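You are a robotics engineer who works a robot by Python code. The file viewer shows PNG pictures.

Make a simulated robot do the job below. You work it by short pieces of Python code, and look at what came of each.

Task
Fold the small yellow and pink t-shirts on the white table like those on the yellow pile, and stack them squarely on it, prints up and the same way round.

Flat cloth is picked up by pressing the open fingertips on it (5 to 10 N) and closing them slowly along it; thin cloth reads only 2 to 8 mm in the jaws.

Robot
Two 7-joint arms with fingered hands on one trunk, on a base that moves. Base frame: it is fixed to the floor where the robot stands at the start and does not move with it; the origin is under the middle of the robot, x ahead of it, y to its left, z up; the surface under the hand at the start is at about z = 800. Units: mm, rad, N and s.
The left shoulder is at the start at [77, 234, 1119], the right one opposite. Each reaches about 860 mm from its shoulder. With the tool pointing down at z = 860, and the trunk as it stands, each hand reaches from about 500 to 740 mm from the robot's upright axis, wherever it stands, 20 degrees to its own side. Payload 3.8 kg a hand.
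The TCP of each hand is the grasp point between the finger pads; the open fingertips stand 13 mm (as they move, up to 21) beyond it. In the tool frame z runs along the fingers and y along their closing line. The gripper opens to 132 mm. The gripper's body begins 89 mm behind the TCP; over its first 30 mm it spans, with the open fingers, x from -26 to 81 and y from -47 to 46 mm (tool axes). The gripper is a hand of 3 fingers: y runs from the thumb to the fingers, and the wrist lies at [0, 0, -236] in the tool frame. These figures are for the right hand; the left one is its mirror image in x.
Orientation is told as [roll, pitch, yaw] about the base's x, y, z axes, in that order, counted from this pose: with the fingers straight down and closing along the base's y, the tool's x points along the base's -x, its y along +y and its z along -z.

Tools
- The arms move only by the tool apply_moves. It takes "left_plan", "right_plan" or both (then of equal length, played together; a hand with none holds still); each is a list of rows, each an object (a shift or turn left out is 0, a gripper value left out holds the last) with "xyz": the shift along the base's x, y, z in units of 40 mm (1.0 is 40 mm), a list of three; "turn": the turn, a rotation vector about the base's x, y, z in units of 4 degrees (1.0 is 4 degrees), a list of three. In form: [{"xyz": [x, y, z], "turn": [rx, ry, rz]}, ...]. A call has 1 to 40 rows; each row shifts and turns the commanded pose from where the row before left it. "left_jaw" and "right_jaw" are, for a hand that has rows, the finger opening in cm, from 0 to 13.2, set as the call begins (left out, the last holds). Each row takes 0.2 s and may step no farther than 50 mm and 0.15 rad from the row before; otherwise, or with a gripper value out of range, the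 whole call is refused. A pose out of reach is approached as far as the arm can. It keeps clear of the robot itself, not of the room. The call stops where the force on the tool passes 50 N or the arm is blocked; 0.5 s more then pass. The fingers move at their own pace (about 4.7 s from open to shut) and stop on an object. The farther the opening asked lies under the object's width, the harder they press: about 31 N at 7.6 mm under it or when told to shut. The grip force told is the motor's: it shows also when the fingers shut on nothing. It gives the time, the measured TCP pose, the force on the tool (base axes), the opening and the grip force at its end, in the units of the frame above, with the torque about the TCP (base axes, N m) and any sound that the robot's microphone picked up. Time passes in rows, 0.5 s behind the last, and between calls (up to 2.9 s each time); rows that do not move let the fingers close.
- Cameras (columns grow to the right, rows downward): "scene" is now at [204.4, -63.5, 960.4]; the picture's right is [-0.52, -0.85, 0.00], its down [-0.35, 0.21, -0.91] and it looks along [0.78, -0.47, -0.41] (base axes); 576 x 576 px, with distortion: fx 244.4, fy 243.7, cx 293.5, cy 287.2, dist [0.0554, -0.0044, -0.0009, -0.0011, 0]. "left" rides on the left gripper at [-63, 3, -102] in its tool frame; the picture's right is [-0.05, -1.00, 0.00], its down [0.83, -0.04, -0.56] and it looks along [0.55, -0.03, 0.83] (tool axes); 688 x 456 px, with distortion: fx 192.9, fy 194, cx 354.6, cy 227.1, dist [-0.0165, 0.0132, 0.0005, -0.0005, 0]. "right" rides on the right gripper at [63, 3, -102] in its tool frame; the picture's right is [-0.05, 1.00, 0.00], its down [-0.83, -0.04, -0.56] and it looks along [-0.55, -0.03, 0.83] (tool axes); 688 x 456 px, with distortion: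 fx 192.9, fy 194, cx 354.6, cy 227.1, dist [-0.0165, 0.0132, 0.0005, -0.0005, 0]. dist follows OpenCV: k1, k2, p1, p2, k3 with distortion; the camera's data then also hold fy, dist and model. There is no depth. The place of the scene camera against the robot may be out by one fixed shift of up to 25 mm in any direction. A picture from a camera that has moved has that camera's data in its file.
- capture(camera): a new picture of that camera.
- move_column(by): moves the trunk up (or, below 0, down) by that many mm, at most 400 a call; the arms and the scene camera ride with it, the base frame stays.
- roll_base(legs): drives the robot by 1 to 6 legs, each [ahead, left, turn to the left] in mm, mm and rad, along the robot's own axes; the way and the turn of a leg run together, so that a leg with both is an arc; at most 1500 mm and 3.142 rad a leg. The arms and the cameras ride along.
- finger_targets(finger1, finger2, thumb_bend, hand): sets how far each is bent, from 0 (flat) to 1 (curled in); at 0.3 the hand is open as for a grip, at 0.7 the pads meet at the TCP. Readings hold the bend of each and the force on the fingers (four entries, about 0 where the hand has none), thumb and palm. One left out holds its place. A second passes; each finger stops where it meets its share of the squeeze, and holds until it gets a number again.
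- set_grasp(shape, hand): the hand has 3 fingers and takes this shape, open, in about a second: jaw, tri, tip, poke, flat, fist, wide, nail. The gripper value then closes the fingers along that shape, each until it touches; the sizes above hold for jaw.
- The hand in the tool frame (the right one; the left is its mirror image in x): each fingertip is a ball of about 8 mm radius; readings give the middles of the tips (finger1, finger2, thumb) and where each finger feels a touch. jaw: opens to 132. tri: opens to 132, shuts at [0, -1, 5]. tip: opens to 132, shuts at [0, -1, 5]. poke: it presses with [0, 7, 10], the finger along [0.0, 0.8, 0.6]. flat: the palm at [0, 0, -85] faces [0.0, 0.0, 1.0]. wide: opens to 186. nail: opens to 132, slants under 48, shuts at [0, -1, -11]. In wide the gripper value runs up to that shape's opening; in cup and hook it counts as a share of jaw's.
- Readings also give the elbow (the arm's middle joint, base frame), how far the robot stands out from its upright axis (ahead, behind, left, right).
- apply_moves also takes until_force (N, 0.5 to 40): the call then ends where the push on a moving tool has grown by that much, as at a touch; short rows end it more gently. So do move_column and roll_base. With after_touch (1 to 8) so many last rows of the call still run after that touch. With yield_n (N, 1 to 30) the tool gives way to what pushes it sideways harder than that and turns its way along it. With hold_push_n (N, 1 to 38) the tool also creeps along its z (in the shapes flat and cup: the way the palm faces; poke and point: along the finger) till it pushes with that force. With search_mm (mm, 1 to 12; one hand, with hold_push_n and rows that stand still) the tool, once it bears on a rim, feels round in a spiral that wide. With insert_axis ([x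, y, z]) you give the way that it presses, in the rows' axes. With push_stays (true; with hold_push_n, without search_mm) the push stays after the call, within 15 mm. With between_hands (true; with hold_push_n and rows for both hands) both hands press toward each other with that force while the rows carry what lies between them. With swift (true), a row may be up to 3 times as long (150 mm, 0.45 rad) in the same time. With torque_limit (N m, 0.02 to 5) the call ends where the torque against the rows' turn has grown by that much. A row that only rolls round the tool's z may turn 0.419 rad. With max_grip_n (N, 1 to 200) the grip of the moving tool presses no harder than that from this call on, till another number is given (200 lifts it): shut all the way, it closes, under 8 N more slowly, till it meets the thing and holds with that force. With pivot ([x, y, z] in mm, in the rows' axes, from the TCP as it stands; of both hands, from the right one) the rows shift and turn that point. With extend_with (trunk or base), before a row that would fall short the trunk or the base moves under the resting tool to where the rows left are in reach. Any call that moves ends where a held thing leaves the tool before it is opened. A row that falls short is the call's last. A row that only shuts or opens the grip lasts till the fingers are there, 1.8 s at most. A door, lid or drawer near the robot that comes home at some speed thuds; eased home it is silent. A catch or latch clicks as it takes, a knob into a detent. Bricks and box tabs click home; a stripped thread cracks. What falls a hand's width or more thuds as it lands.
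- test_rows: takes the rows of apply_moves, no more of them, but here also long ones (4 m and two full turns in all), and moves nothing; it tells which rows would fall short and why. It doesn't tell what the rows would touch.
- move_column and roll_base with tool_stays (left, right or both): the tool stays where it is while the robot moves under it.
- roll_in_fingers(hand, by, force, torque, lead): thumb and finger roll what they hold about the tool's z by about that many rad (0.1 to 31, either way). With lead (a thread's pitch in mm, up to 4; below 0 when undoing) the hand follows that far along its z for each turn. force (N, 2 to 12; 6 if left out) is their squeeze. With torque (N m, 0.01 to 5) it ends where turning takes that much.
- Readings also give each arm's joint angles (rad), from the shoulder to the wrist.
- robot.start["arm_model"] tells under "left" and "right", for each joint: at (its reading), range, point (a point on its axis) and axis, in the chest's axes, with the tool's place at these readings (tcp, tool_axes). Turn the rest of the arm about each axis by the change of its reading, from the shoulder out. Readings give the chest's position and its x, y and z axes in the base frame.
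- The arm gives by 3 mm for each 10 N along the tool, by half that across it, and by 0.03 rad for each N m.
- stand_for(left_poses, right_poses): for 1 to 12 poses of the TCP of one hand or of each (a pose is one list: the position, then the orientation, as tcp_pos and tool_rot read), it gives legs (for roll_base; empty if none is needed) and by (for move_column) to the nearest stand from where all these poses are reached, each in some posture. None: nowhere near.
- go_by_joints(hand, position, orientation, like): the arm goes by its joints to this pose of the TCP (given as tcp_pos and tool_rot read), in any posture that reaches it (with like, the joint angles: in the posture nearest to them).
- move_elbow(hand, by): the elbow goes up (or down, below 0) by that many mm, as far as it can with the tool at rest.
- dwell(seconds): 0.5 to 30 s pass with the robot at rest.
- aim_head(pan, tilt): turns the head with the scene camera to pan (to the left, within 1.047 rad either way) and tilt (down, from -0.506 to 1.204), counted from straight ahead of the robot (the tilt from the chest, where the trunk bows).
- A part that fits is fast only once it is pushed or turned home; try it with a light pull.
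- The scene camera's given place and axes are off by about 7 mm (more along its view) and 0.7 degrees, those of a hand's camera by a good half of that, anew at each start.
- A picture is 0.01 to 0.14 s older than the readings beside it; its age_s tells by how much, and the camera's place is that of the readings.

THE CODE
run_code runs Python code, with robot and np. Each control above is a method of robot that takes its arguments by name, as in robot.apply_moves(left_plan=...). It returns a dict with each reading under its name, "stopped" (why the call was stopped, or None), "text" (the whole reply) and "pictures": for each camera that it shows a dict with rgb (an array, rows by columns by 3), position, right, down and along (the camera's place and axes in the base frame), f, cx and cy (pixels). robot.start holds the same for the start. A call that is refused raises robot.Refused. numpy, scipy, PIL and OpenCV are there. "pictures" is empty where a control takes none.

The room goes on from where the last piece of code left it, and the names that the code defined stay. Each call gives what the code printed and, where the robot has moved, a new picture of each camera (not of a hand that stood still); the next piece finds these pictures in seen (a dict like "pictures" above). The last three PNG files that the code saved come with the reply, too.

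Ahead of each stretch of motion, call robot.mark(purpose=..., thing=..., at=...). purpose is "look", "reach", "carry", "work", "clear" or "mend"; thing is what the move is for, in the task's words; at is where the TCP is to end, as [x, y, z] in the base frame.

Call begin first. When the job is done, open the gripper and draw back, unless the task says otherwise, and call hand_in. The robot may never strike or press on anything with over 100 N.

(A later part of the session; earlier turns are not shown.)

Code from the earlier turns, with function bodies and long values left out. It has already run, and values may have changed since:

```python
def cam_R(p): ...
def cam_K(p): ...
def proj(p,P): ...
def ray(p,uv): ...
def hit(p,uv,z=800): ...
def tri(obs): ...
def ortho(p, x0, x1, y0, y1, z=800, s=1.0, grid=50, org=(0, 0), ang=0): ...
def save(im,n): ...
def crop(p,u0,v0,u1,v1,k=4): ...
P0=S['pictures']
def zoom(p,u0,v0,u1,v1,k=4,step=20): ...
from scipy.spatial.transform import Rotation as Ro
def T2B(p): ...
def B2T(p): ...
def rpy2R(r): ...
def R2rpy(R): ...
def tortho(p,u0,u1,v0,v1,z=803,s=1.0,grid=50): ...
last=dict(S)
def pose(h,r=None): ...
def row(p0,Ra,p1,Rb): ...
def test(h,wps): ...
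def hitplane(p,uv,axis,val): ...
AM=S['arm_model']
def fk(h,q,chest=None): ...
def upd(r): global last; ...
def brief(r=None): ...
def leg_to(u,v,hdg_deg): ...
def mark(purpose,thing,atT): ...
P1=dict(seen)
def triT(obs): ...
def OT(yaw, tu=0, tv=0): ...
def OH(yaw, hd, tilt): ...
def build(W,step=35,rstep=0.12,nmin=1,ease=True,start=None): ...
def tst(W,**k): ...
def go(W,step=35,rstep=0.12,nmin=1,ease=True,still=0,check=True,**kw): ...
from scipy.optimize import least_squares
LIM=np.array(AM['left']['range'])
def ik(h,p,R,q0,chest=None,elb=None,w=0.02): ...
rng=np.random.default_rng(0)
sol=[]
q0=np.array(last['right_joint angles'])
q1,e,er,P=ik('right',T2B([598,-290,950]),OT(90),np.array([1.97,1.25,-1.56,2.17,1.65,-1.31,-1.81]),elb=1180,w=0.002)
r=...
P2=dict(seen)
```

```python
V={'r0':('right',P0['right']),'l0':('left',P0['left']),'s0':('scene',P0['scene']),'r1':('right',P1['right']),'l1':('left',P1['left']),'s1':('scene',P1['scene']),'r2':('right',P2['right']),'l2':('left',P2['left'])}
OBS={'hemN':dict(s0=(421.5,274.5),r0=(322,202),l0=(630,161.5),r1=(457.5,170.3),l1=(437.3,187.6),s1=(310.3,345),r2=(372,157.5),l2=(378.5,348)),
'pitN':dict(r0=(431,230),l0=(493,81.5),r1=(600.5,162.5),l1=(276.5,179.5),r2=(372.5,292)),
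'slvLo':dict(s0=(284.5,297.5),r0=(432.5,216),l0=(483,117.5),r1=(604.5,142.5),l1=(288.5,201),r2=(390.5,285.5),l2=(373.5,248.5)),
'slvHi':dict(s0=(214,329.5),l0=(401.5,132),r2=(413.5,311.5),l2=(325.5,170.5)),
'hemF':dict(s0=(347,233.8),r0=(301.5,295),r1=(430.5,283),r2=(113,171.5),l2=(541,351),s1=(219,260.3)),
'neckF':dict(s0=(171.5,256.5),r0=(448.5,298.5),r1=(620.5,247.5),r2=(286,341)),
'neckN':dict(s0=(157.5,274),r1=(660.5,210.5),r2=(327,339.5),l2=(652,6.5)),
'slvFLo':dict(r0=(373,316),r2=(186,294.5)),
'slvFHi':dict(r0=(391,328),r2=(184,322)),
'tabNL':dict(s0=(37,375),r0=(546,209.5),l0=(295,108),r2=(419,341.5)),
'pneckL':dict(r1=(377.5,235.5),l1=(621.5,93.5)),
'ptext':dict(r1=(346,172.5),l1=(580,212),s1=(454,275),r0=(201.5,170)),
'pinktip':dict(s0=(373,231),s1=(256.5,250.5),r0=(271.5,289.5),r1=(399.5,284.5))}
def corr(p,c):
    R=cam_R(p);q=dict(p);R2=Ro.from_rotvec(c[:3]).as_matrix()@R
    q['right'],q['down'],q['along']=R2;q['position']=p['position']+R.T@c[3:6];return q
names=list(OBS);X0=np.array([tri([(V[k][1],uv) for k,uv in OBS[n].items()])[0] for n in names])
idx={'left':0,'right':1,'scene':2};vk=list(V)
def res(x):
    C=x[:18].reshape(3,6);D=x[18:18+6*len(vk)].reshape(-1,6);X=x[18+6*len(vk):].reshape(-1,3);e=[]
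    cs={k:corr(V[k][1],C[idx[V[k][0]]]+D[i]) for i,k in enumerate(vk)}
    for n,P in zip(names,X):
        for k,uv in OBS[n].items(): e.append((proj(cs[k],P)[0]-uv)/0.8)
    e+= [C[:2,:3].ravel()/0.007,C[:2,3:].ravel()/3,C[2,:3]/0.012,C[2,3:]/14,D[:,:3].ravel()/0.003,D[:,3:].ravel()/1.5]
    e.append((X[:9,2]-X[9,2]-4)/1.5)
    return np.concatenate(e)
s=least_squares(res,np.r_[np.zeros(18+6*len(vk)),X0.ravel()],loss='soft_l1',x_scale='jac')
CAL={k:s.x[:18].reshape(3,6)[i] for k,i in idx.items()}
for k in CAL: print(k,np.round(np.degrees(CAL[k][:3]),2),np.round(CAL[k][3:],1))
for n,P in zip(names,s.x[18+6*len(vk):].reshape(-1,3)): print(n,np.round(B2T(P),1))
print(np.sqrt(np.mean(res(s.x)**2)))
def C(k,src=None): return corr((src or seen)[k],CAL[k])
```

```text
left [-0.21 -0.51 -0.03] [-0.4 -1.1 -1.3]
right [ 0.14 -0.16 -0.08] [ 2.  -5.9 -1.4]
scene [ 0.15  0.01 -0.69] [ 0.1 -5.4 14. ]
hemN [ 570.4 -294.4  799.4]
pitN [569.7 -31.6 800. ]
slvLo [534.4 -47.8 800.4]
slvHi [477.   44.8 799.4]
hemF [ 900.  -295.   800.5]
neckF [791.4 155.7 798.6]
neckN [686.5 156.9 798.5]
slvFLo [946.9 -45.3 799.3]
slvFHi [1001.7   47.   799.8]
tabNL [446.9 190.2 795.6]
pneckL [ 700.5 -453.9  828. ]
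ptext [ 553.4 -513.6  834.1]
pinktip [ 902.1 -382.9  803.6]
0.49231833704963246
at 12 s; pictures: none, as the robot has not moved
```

```python
mark('reach','yellow t-shirt, near sleeve and hem corner',[597,-276,812])
go({'left':[([510,36,860],OT(90)),([510,36,826],None)],'right':[([597,-277,880],OT(90)),([597,-276,826],None)]},step=12,nmin=16,right_jaw=3.4)
go({'left':[([510,36,802],None)],'right':[([597,-276,802],None)]},step=3,ease=False,until_force=3)
print(last['left_fingertips'],last['right_fingertips'],last['left_finger forces'],last['right_finger forces'])
```

```text
t 15.0 stopped None
left T [509.9  35.7 826. ] rpyT [ 0.3 -0.2 89.8] F [ 0.1 -0.1 -0.1] gap 32.5 grip 0.1 elb [ 517.  332. 1093.] q [ 1.61  1.11 -1.3   2.42 -1.74  1.49  1.68]
right T [ 597.  -275.3  825.4] rpyT [-0.2  0.2 89.9] F [-0.1  0.1 -0.1] gap 35.2 grip 0.0 elb [ 502. -554. 1107.] q [ 1.62  1.18 -1.3   2.15  1.47 -1.43 -1.8 ]
base T [ 184. -104.] hdgT 0.1
t 16.7 stopped stopped in row 6 (right hand): the force on the tool changed by as much as was asked; the commanded pose now lies on the row's line, as far along as the tool got
left T [509.7  35.5 814.5] rpyT [ 0.2 -0.2 89.8] F [0.1 0.  0.3] gap 32.5 grip 0.1 elb [ 517.  331. 1084.] q [ 1.59  1.1  -1.31  2.42 -1.77  1.48  1.69]
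right T [ 598.  -275.2  816.5] rpyT [-0.3  0.2 89.9] F [-0.2 -0.2  1.8] gap 34.9 grip 0.0 elb [ 503. -554. 1105.] q [ 1.64  1.18 -1.33  2.15  1.45 -1.41 -1.79]
base T [ 184. -104.] hdgT 0.1
[[-11.6, 24.9, 6.1], [11.5, 24.7, 5.9], [0.0, -25.8, 4.2]] [[11.8, 24.1, 5.3], [-12.0, 25.0, 5.7], [0.1, -25.7, 4.1]] [0.1, 0.0, 0.1, 0.0, 0.0, 0.0] [0.0, 0.0, 0.0, 0.0, 0.0, 0.1]
at 17 s; pictures: scene, right, left
```

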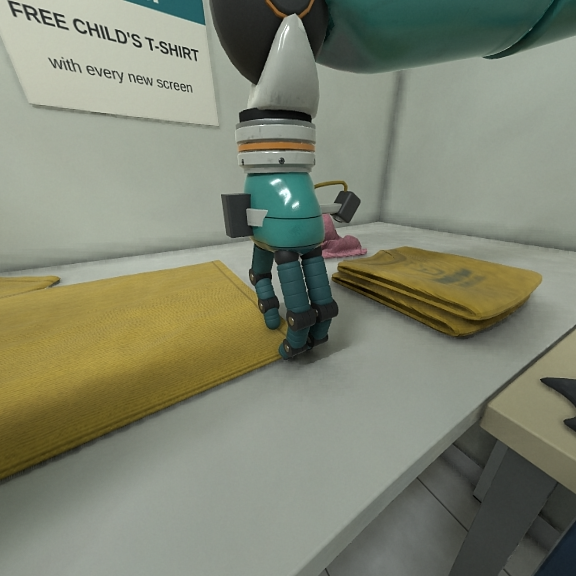

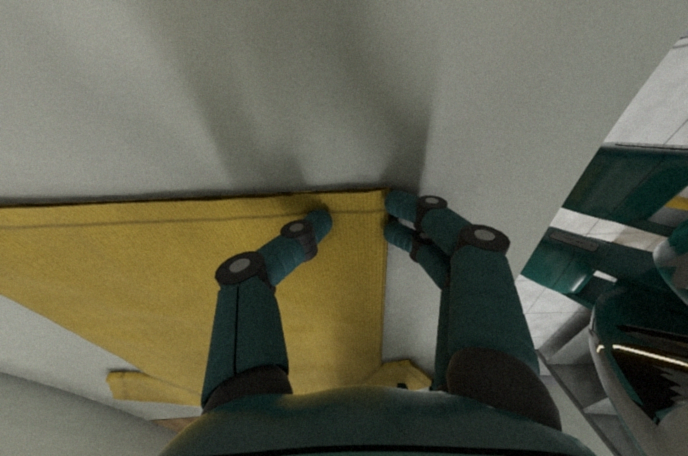

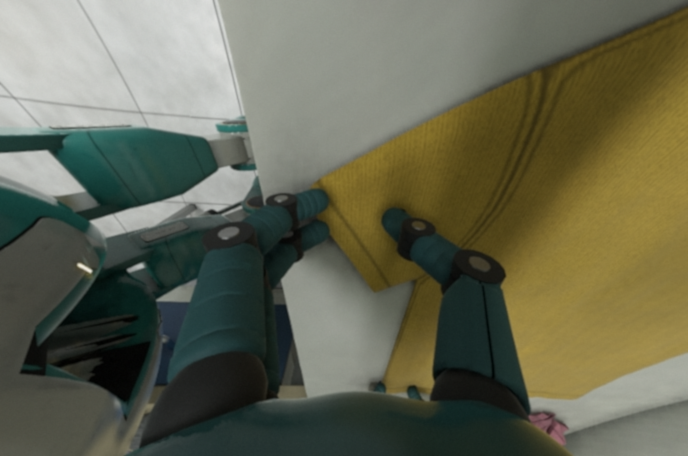

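```python
def dT(v): return [float(x) for x in T2B(v)/40]
def rowsT(v,n): return [{'xyz':dT(np.array(v,float)/n)}]*n
Z=[{'xyz':[0,0,0]}]
mark('work','yellow t-shirt, pinch the near edge',[610,-276,814])
r=upd(robot.apply_moves(left_plan=Z*3,right_plan=Z*3,hold_push_n=6));brief(r)
pl=rowsT([14,0,0],6)+Z*3
r=upd(robot.apply_moves(left_plan=pl,right_plan=pl,left_jaw=0,right_jaw=0,hold_push_n=6));brief(r)
print(r['text'])
```

```text
t 17.6 stopped None
left T [509.9  35.8 813.1] rpyT [ 0.2 -0.2 89.8] F [-0.1 -0.6  7. ] gap 33.1 grip 0.1 elb [ 517.  333. 1083.] q [ 1.59  1.1  -1.31  2.42 -1.78  1.48  1.68]
right T [ 597.5 -275.4  815.8] rpyT [-0.5  0.2 89.9] F [-0.2 -0.5  4.7] gap 35.9 grip 0.0 elb [ 503. -554. 1105.] q [ 1.63  1.18 -1.33  2.15  1.45 -1.4  -1.79]
base T [ 184. -104.] hdgT 0.1
t 20.0 stopped None
left T [524.5  35.1 812.9] rpyT [ 0.1 -0.2 89.9] F [ 0.5 -0.7  3.6] gap 0.0 grip 31.4 elb [ 517.  331. 1083.] q [ 1.59  1.1  -1.3   2.37 -1.76  1.48  1.64]
right T [ 612.  -275.4  816.1] rpyT [-0.5  0.1 89.9] F [0.4 1.  5. ] gap 0.0 grip 31.0 elb [ 505. -550. 1104.] q [ 1.64  1.17 -1.32  2.1   1.46 -1.41 -1.83]
base T [ 184. -104.] hdgT 0.1
time: 20.0
left_tcp_pos: [506.2, -141.8, 812.9]
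left_tool_rot: [0.002, -0.003, 1.229]
left_contact_force: [0.2, -0.8, 3.6]
left_mean force: [-0.45, 0.34, 6.8]
left_wrist_torque: [0.0, -0.02, -0.01]
left_finger_gap: 0.0
left_gripper_force: 31.4
left_shape: jaw
left_bend: [0.72, 0.71, 0.69]
left_finger forces: [0.0, 0.0, 0.0, 0.0, 0.1, 0.0]
left_fingertips: [[-11.7, 3.9, 4.9], [12.2, 3.8, 5.7], [-0.4, -10.2, 3.8]]
left_joint angles: [1.59, 1.1, -1.302, 2.374, -1.763, 1.477, 1.639]
left_elbow: [598.0, 139.9, 1083.0]
right_tcp_pos: [485.1, -463.7, 816.1]
right_tool_rot: [-0.009, 0.002, 1.229]
right_contact_force: [0.7, 0.8, 5.0]
right_mean force: [0.25, 0.25, 6.48]
right_wrist_torque: [-0.02, -0.05, 0.0]
right_finger_gap: 0.0
right_gripper_force: 31.0
right_shape: jaw
right_bend: [0.71, 0.72, 0.7]
right_finger forces: [0.1, 0.1, 0.0, 0.0, 0.1, 0.0]
right_fingertips: [[12.5, 5.6, 6.3], [-11.3, 2.9, 5.6], [0.6, -7.8, 4.0]]
right_joint angles: [1.639, 1.168, -1.321, 2.1, 1.461, -1.407, -1.831]
right_elbow: [293.0, -686.9, 1104.1]
left joints allow a turn about the tool's z of: [4.712, -1.396]
right joints allow a turn about the tool's z of: [4.887, -1.047]
trunk travel left (down, up): [-406.0, 75.0]
robot x, y, heading: [138.6, -159.5, -0.339]
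stands out: [480.0, 280.0, 500.0, 520.0]
chest position: [169.0, -168.4, 1107.9]
chest axes: [[0.8673, -0.3099, -0.3895], [0.3364, 0.9417, -0.0001], [0.3668, -0.131, 0.921]]
head pan, tilt: [-0.546, 0.426]
at 20 s; pictures: scene, right, left
```

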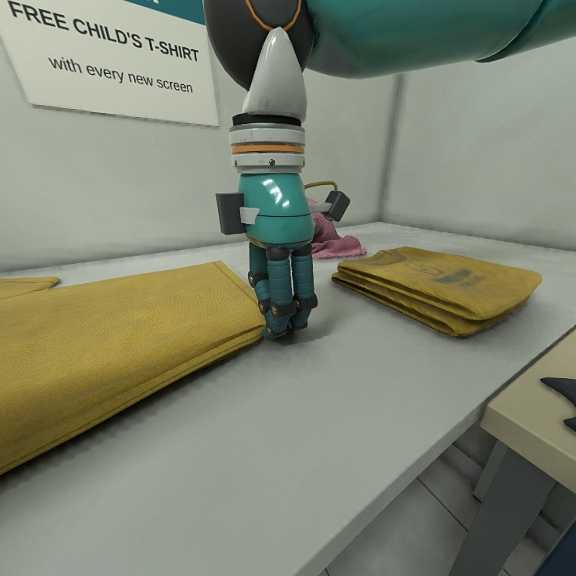

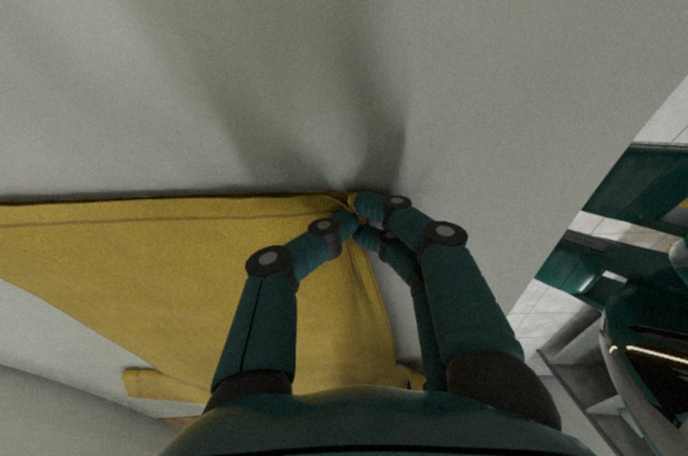

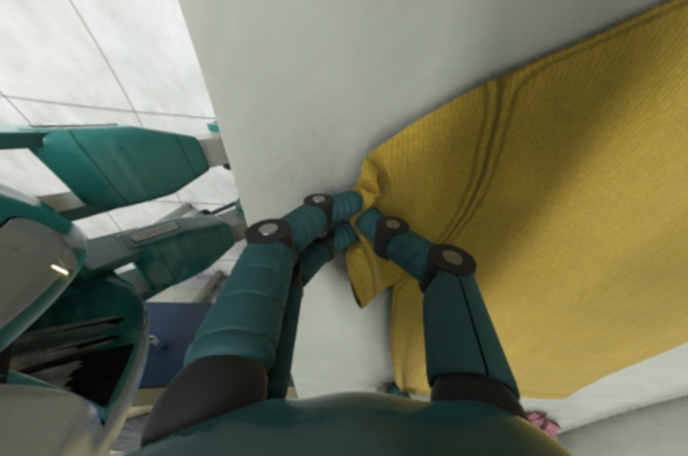

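```python
save(np.hstack([crop(seen['left'],290,140,430,320,5),crop(seen['right'],290,140,430,320,5)]),'a.png')
```

```text
at 20 s; pictures: a.png
```

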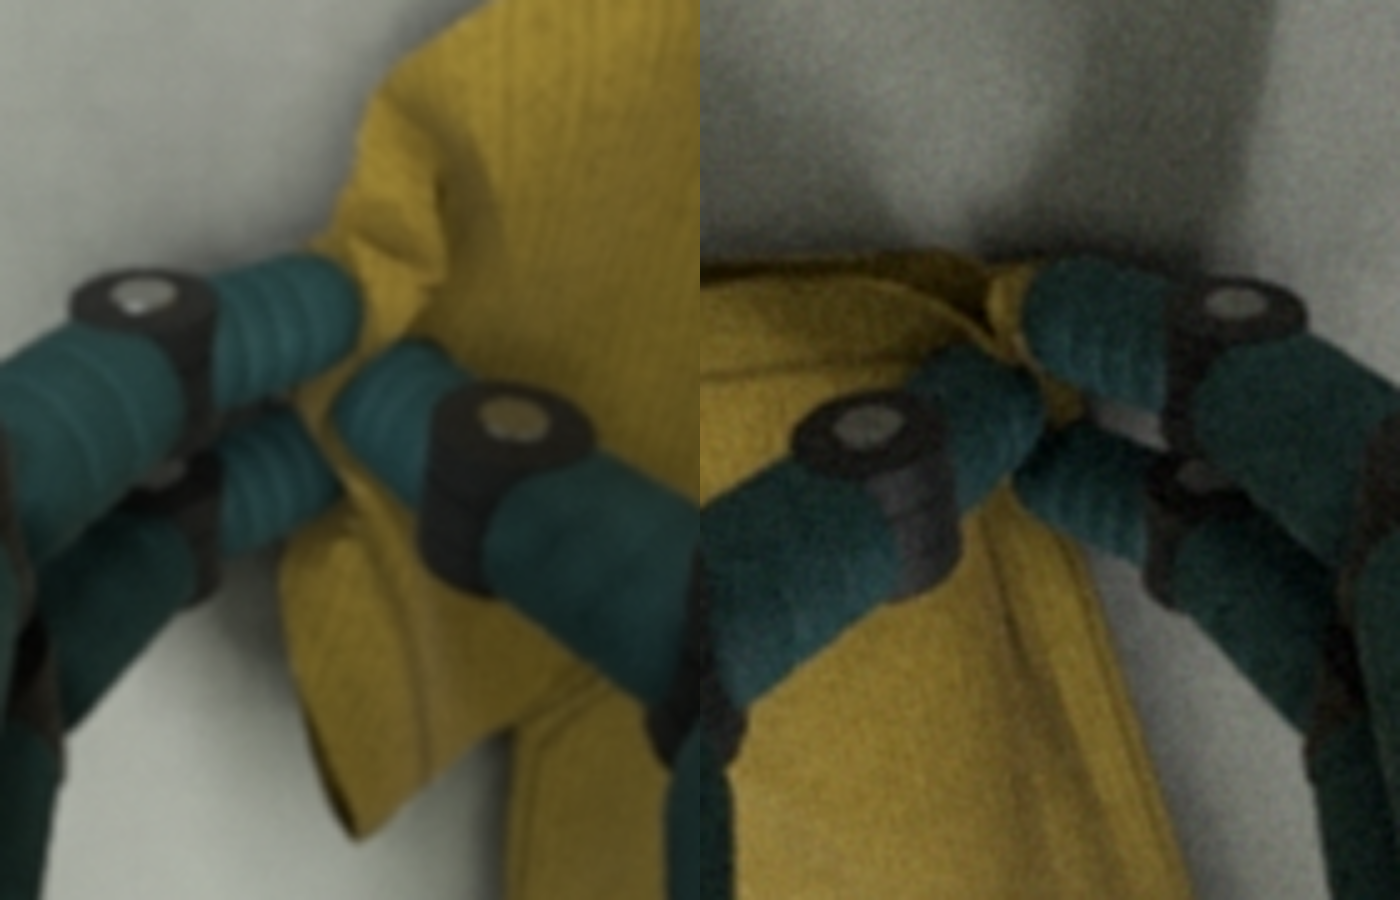

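```python
def arc(uf,rad,v,phis,sgn=1,z0=809,yaw=90,tilt=0,ph0=0,ph1=165,t0=0,k=1):
    return [([uf-sgn*rad*np.cos(np.radians(f)),v,z0+k*rad*np.sin(np.radians(f))],OT(yaw,t0-sgn*tilt*(f-ph0)/(ph1-ph0))) for f in phis]
mark('work','yellow t-shirt, fold the near side over',[770,36,835])
go({'left':arc(649,124,35,[20,45,70,95],tilt=20,k=.92),'right':arc(649,38,-275,[25,45,70,95],tilt=40,z0=812)},step=16)
```

```text
t 23.5 stopped None
left T [659.6  35.8 921.1] rpyT [11.4  0.2 90.4] F [ 0.4 -0.2 -0.1] gap 0.0 grip 30.5 elb [ 546.  288. 1133.] q [ 1.81  1.   -1.18  1.69 -1.33  1.72  1.13]
right T [ 651.3 -275.   847.5] rpyT [23.3  0.  90.2] F [-1.3  1.5 -0.3] gap 0.0 grip 31.0 elb [ 544. -494. 1098.] q [ 1.71  0.96 -1.29  1.52  1.86 -1.71 -2.21]
base T [ 184. -104.] hdgT 0.1
at 24 s; pictures: scene, right, left
```

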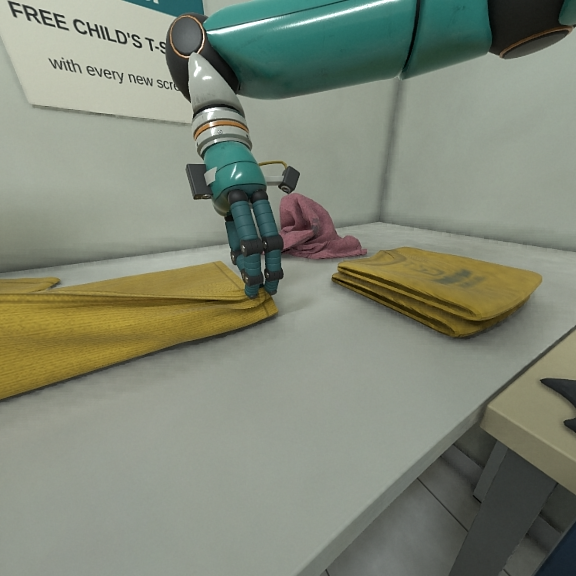

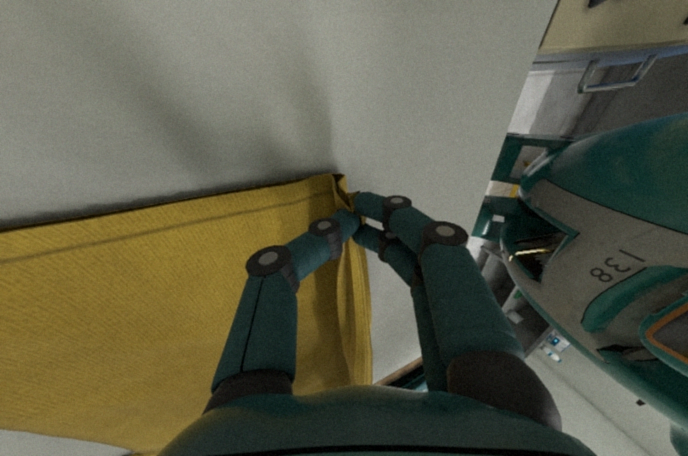

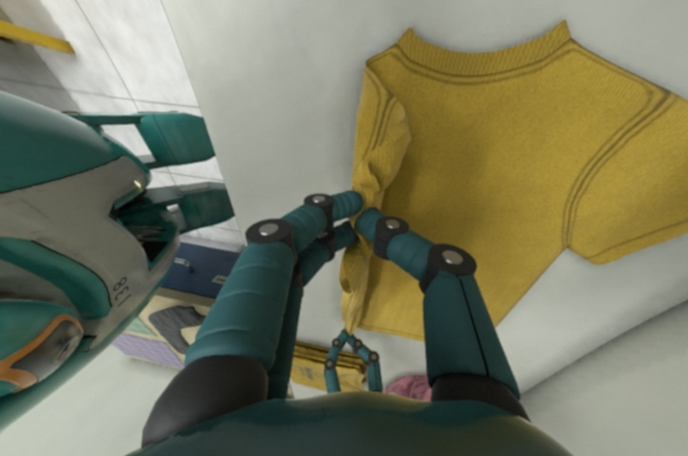

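```python
save(tortho(C('left'),560,1020,-330,200,z=802,s=2),'a.png')
save(tortho(C('right'),560,920,-340,-100,z=802,s=3,grid=20),'b.png')
save(tortho(C('scene'),560,1020,-330,0,z=800,s=2),'c.png')
```

```text
at 24 s; pictures: a.png, b.png, c.png
```

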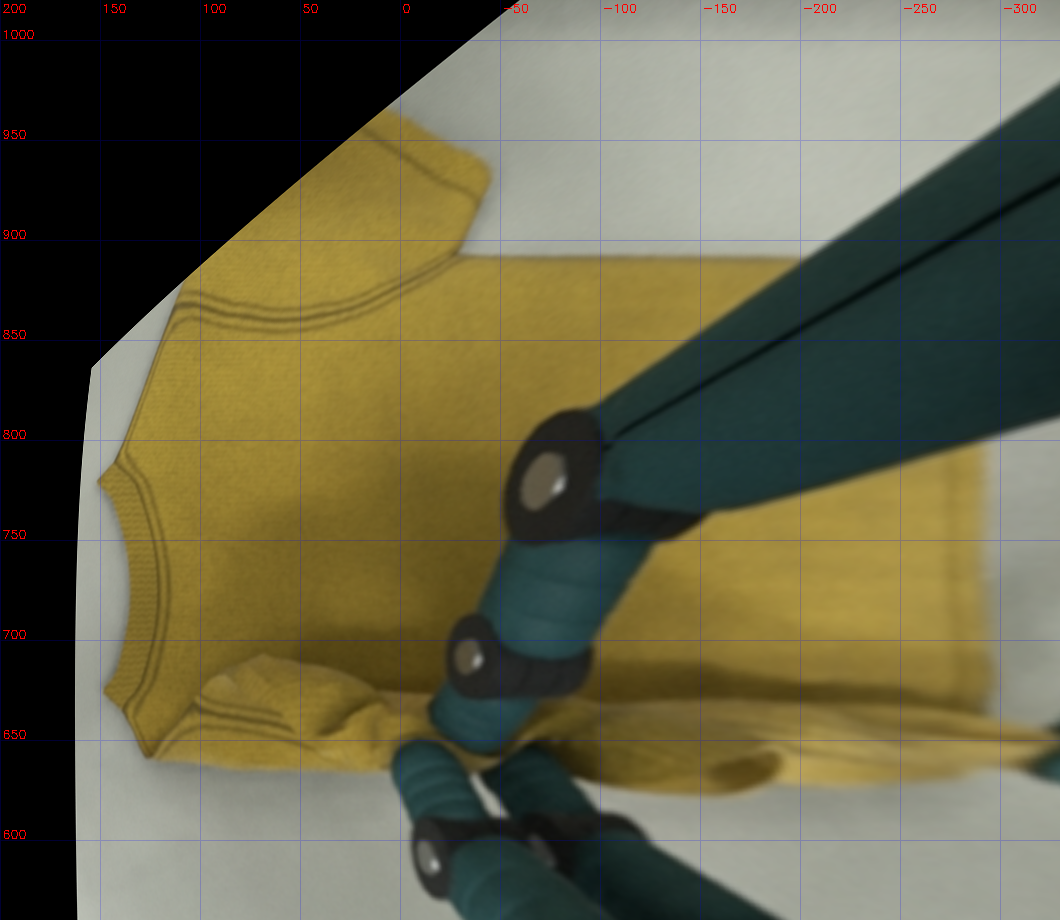

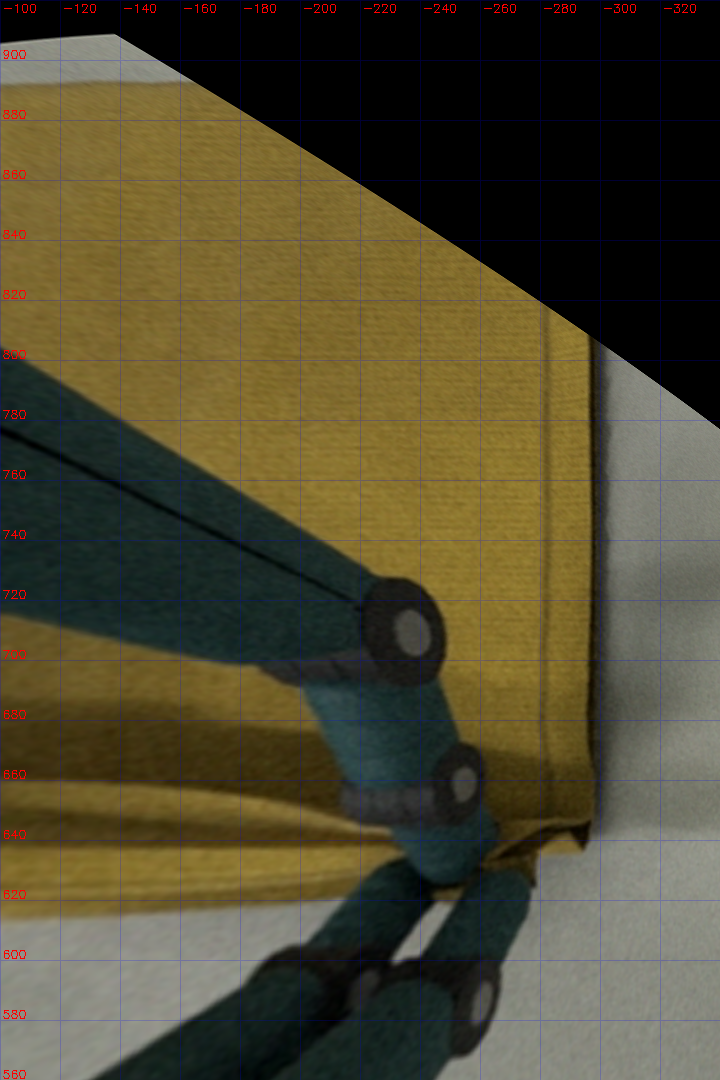

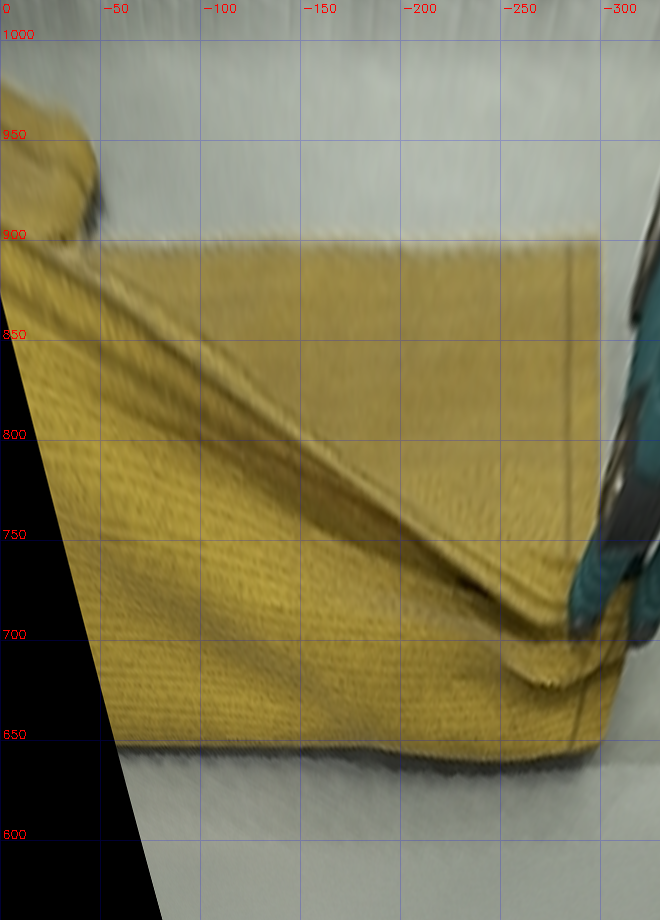

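```python
go({'left':[([712,35,903],OT(90,-14)),([750,35,866],OT(90,-18)),([767,35,832],OT(90,-20))],'right':[([669,-275,843],OT(90,-30)),([681,-275,835],OT(90,-36)),([687,-275,827],OT(90,-40))]},step=16)
save(tortho(C('left'),560,1020,-330,200,z=804,s=2),'a.png')
save(np.hstack([crop(seen['left'],260,100,460,320,4),crop(seen['right'],260,100,460,320,4)]),'b.png')
```

```text
t 26.7 stopped None
left T [766.1  35.1 831.7] rpyT [19.9  0.1 90. ] F [ 0.3 -0.3  0.3] gap 0.0 grip 30.6 elb [ 582.  172. 1083.] q [ 1.8   0.6  -1.29  0.79 -1.42  1.77  0.59]
right T [ 687.8 -274.7  827.4] rpyT [39.8 -0.1 89.8] F [-1.7  1.9 -0.1] gap 0.0 grip 31.1 elb [ 575. -404. 1064.] q [ 1.72  0.65 -1.34  0.83  1.92 -1.98 -2.54]
base T [ 184. -104.] hdgT 0.1
at 27 s; pictures: scene, right, left, a.png, b.png
```

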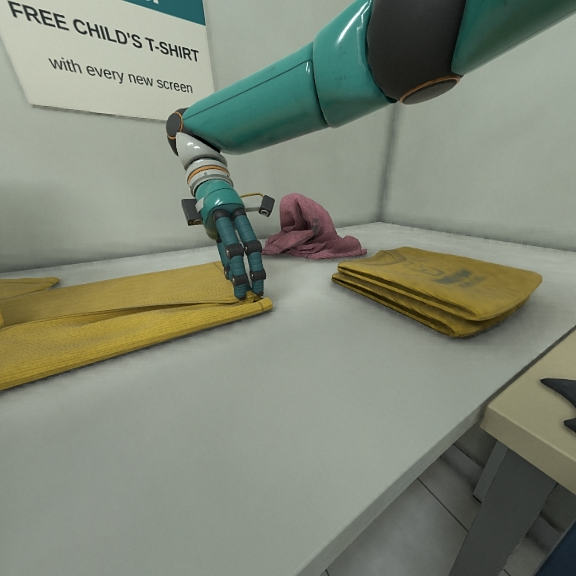

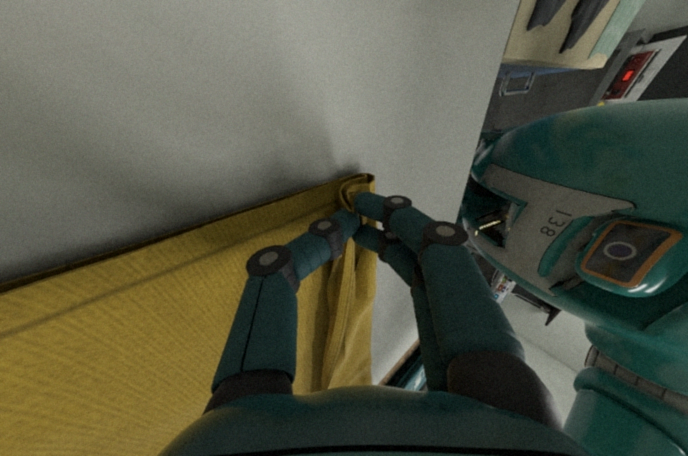

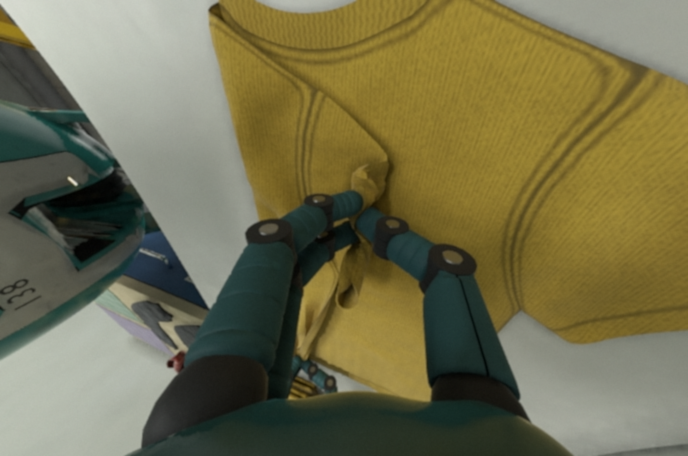

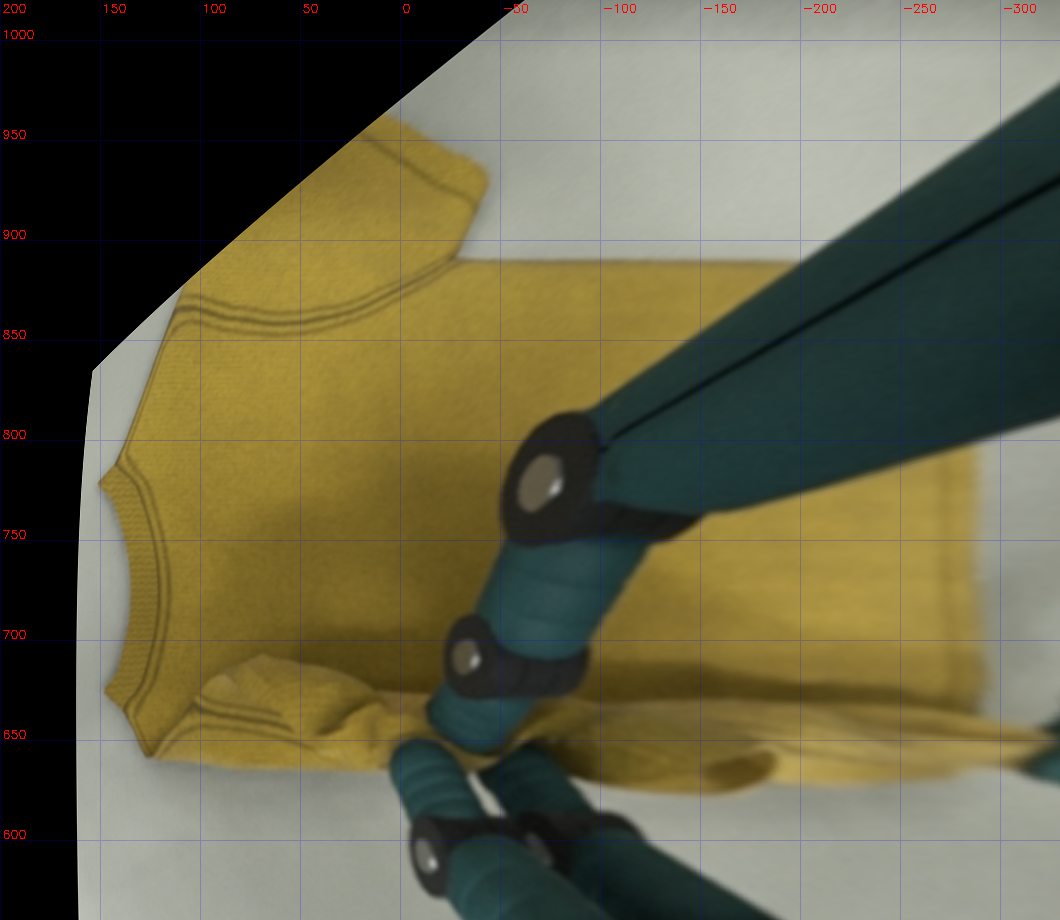

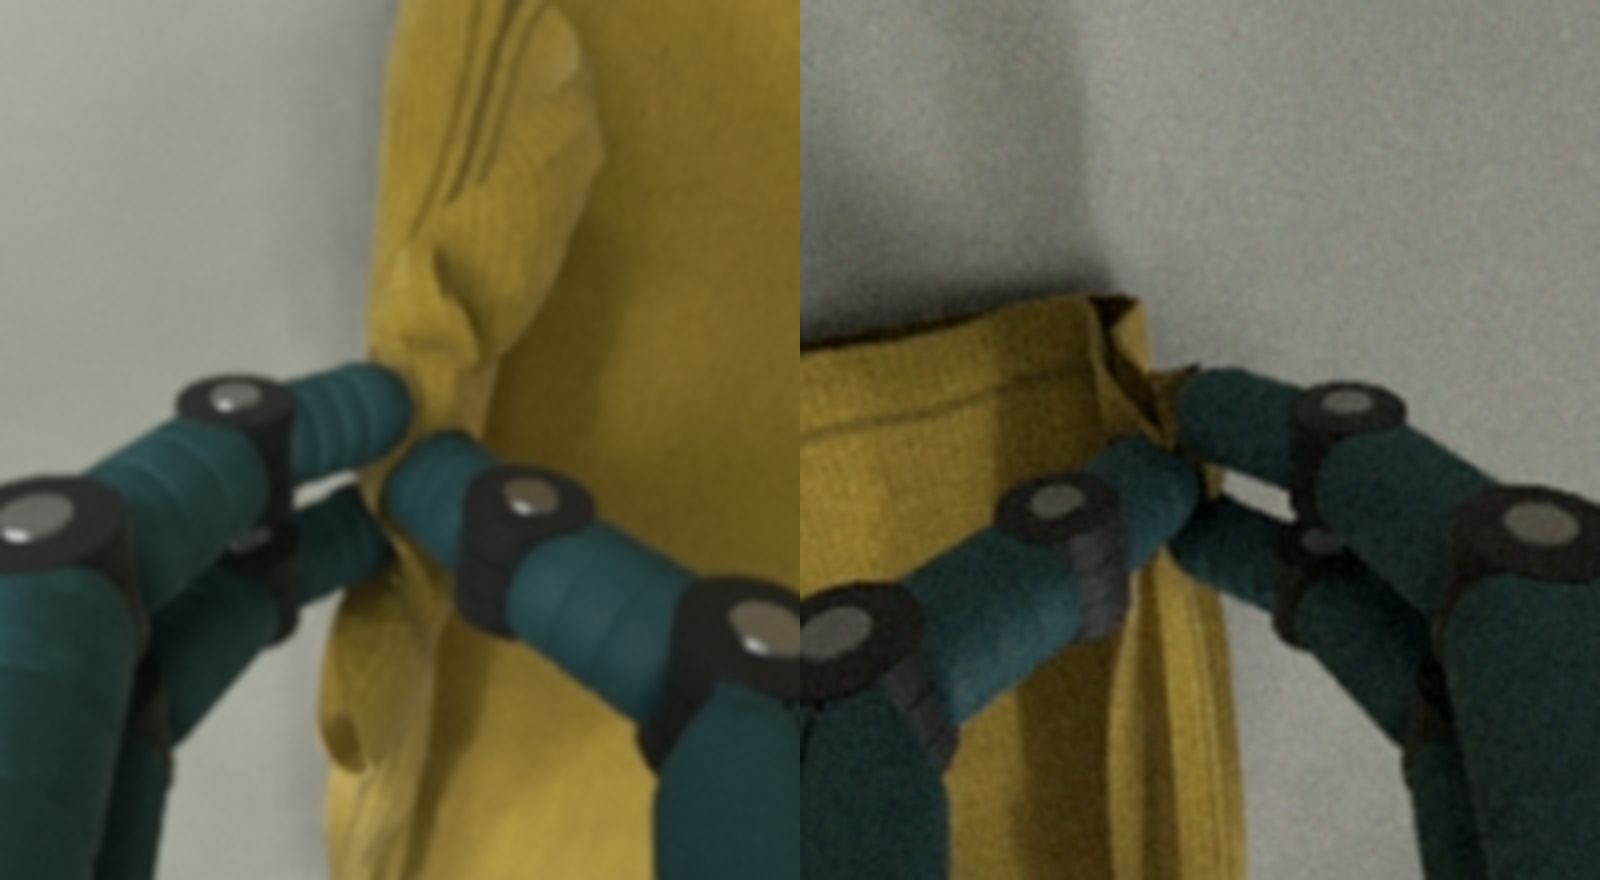

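```python
def cap(k): return corr(robot.capture(camera=k)['pictures'][k],CAL[k])
save(tortho(C('left'),600,1020,-330,200,z=803,s=2),'a.png')
save(np.hstack([crop(seen['left'],260,100,460,350,4),crop(seen['right'],260,100,460,350,4)]),'b.png')
save(np.hstack([tortho(C('right'),600,920,-340,-100,z=803,s=2,grid=20),tortho(C('scene'),600,920,-340,-40,z=803,s=2,grid=20)]),'c.png')
```

```text
at 27 s; pictures: a.png, b.png, c.png
```

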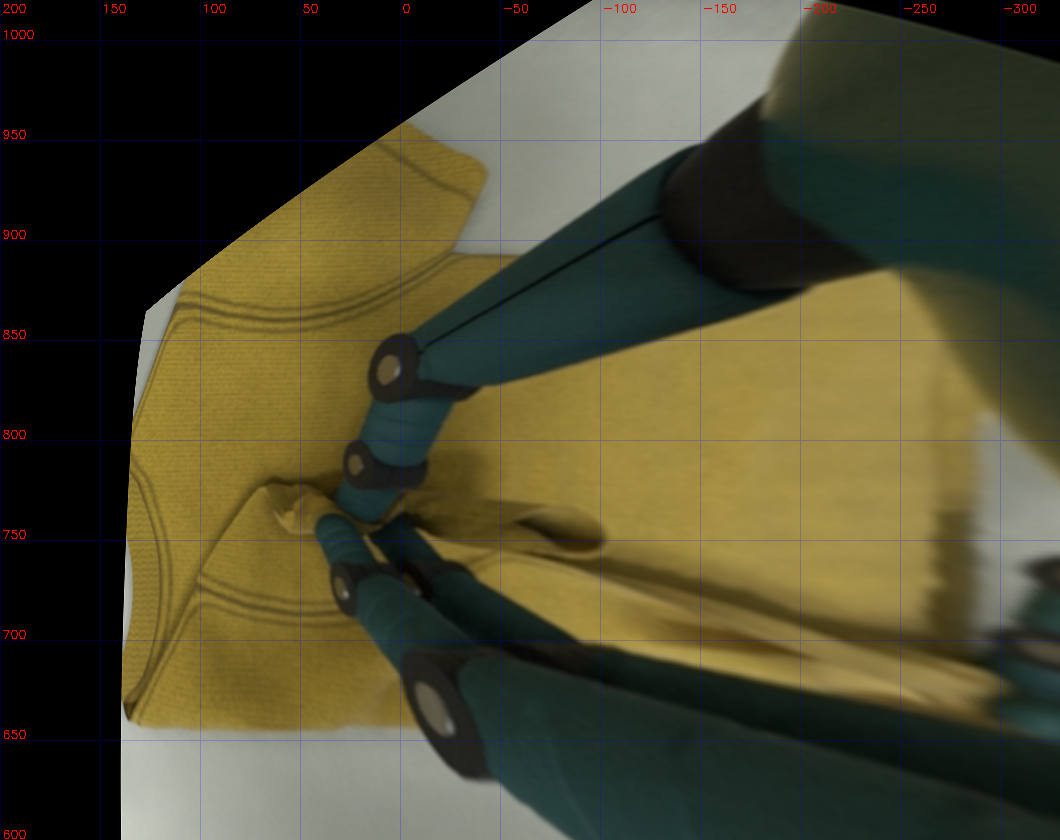

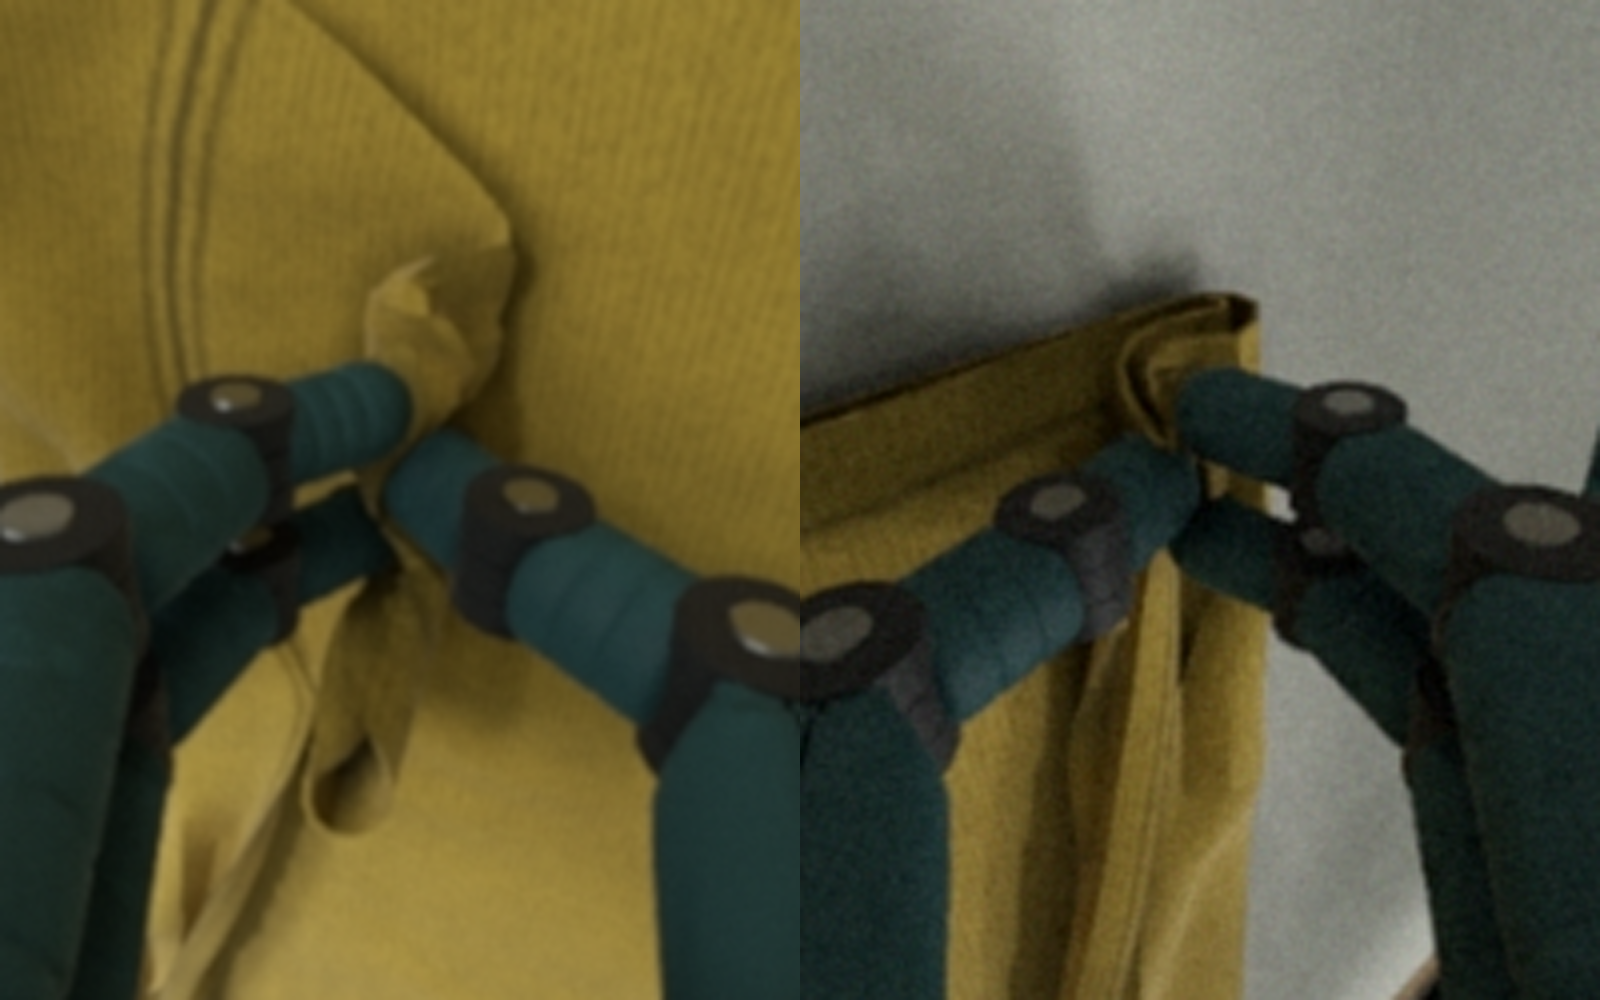

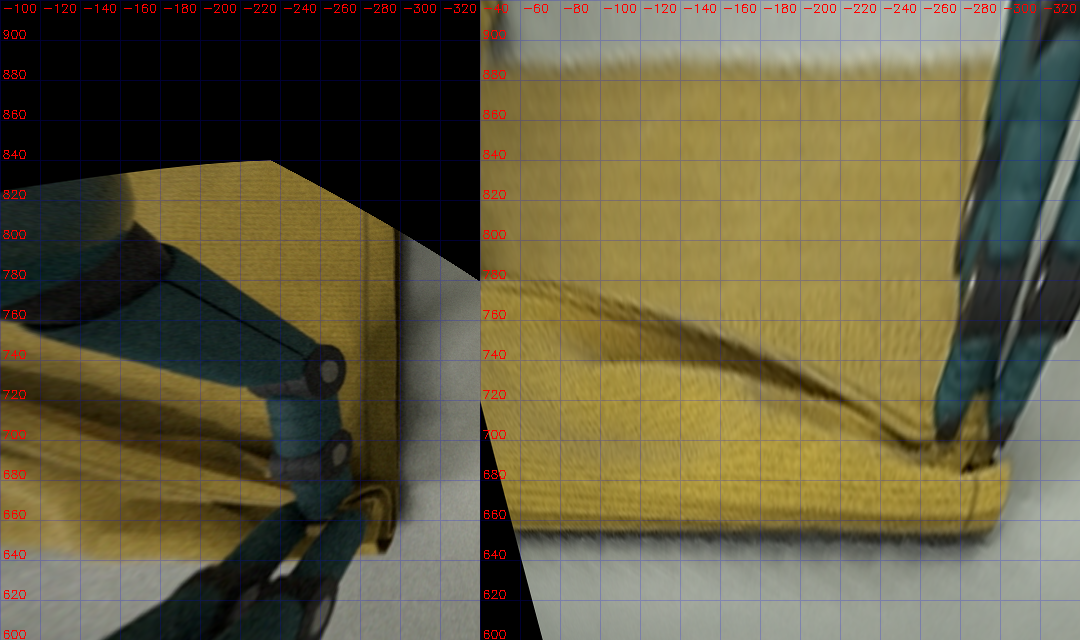

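```python
go({'left':[([728,35,862],None),([703,35,872],None),([728,35,848],None),([743,35,827],None)],'right':[([678,-275,832],None),([670,-275,834],None),([676,-275,830],None),([679,-275,825],None)]},step=14)
l,rr,ss=cap('left'),cap('right'),cap('scene')
save(tortho(l,600,1020,-330,200,z=803,s=2),'a.png')
save(np.hstack([tortho(rr,600,920,-340,-100,z=803,s=2,grid=20),tortho(ss,600,920,-340,-40,z=803,s=2,grid=20)]),'c.png')
```

```text
t 29.7 stopped None
left T [743.2  35.4 827.3] rpyT [20.3 -0.1 90. ] F [ 0.5 -0.3  0.5] gap 0.0 grip 31.1 elb [ 578.  199. 1079.] q [ 1.76  0.67 -1.28  0.98 -1.41  1.75  0.7 ]
right T [ 678.4 -276.   825.2] rpyT [40.1 -0.4 89.8] F [-1.9  1.9  0. ] gap 0.0 grip 31.0 elb [ 573. -414. 1072.] q [ 1.74  0.69 -1.43  0.91  2.   -1.92 -2.53]
base T [ 184. -104.] hdgT 0.1
at 30 s; pictures: scene, right, left, a.png, c.png
```

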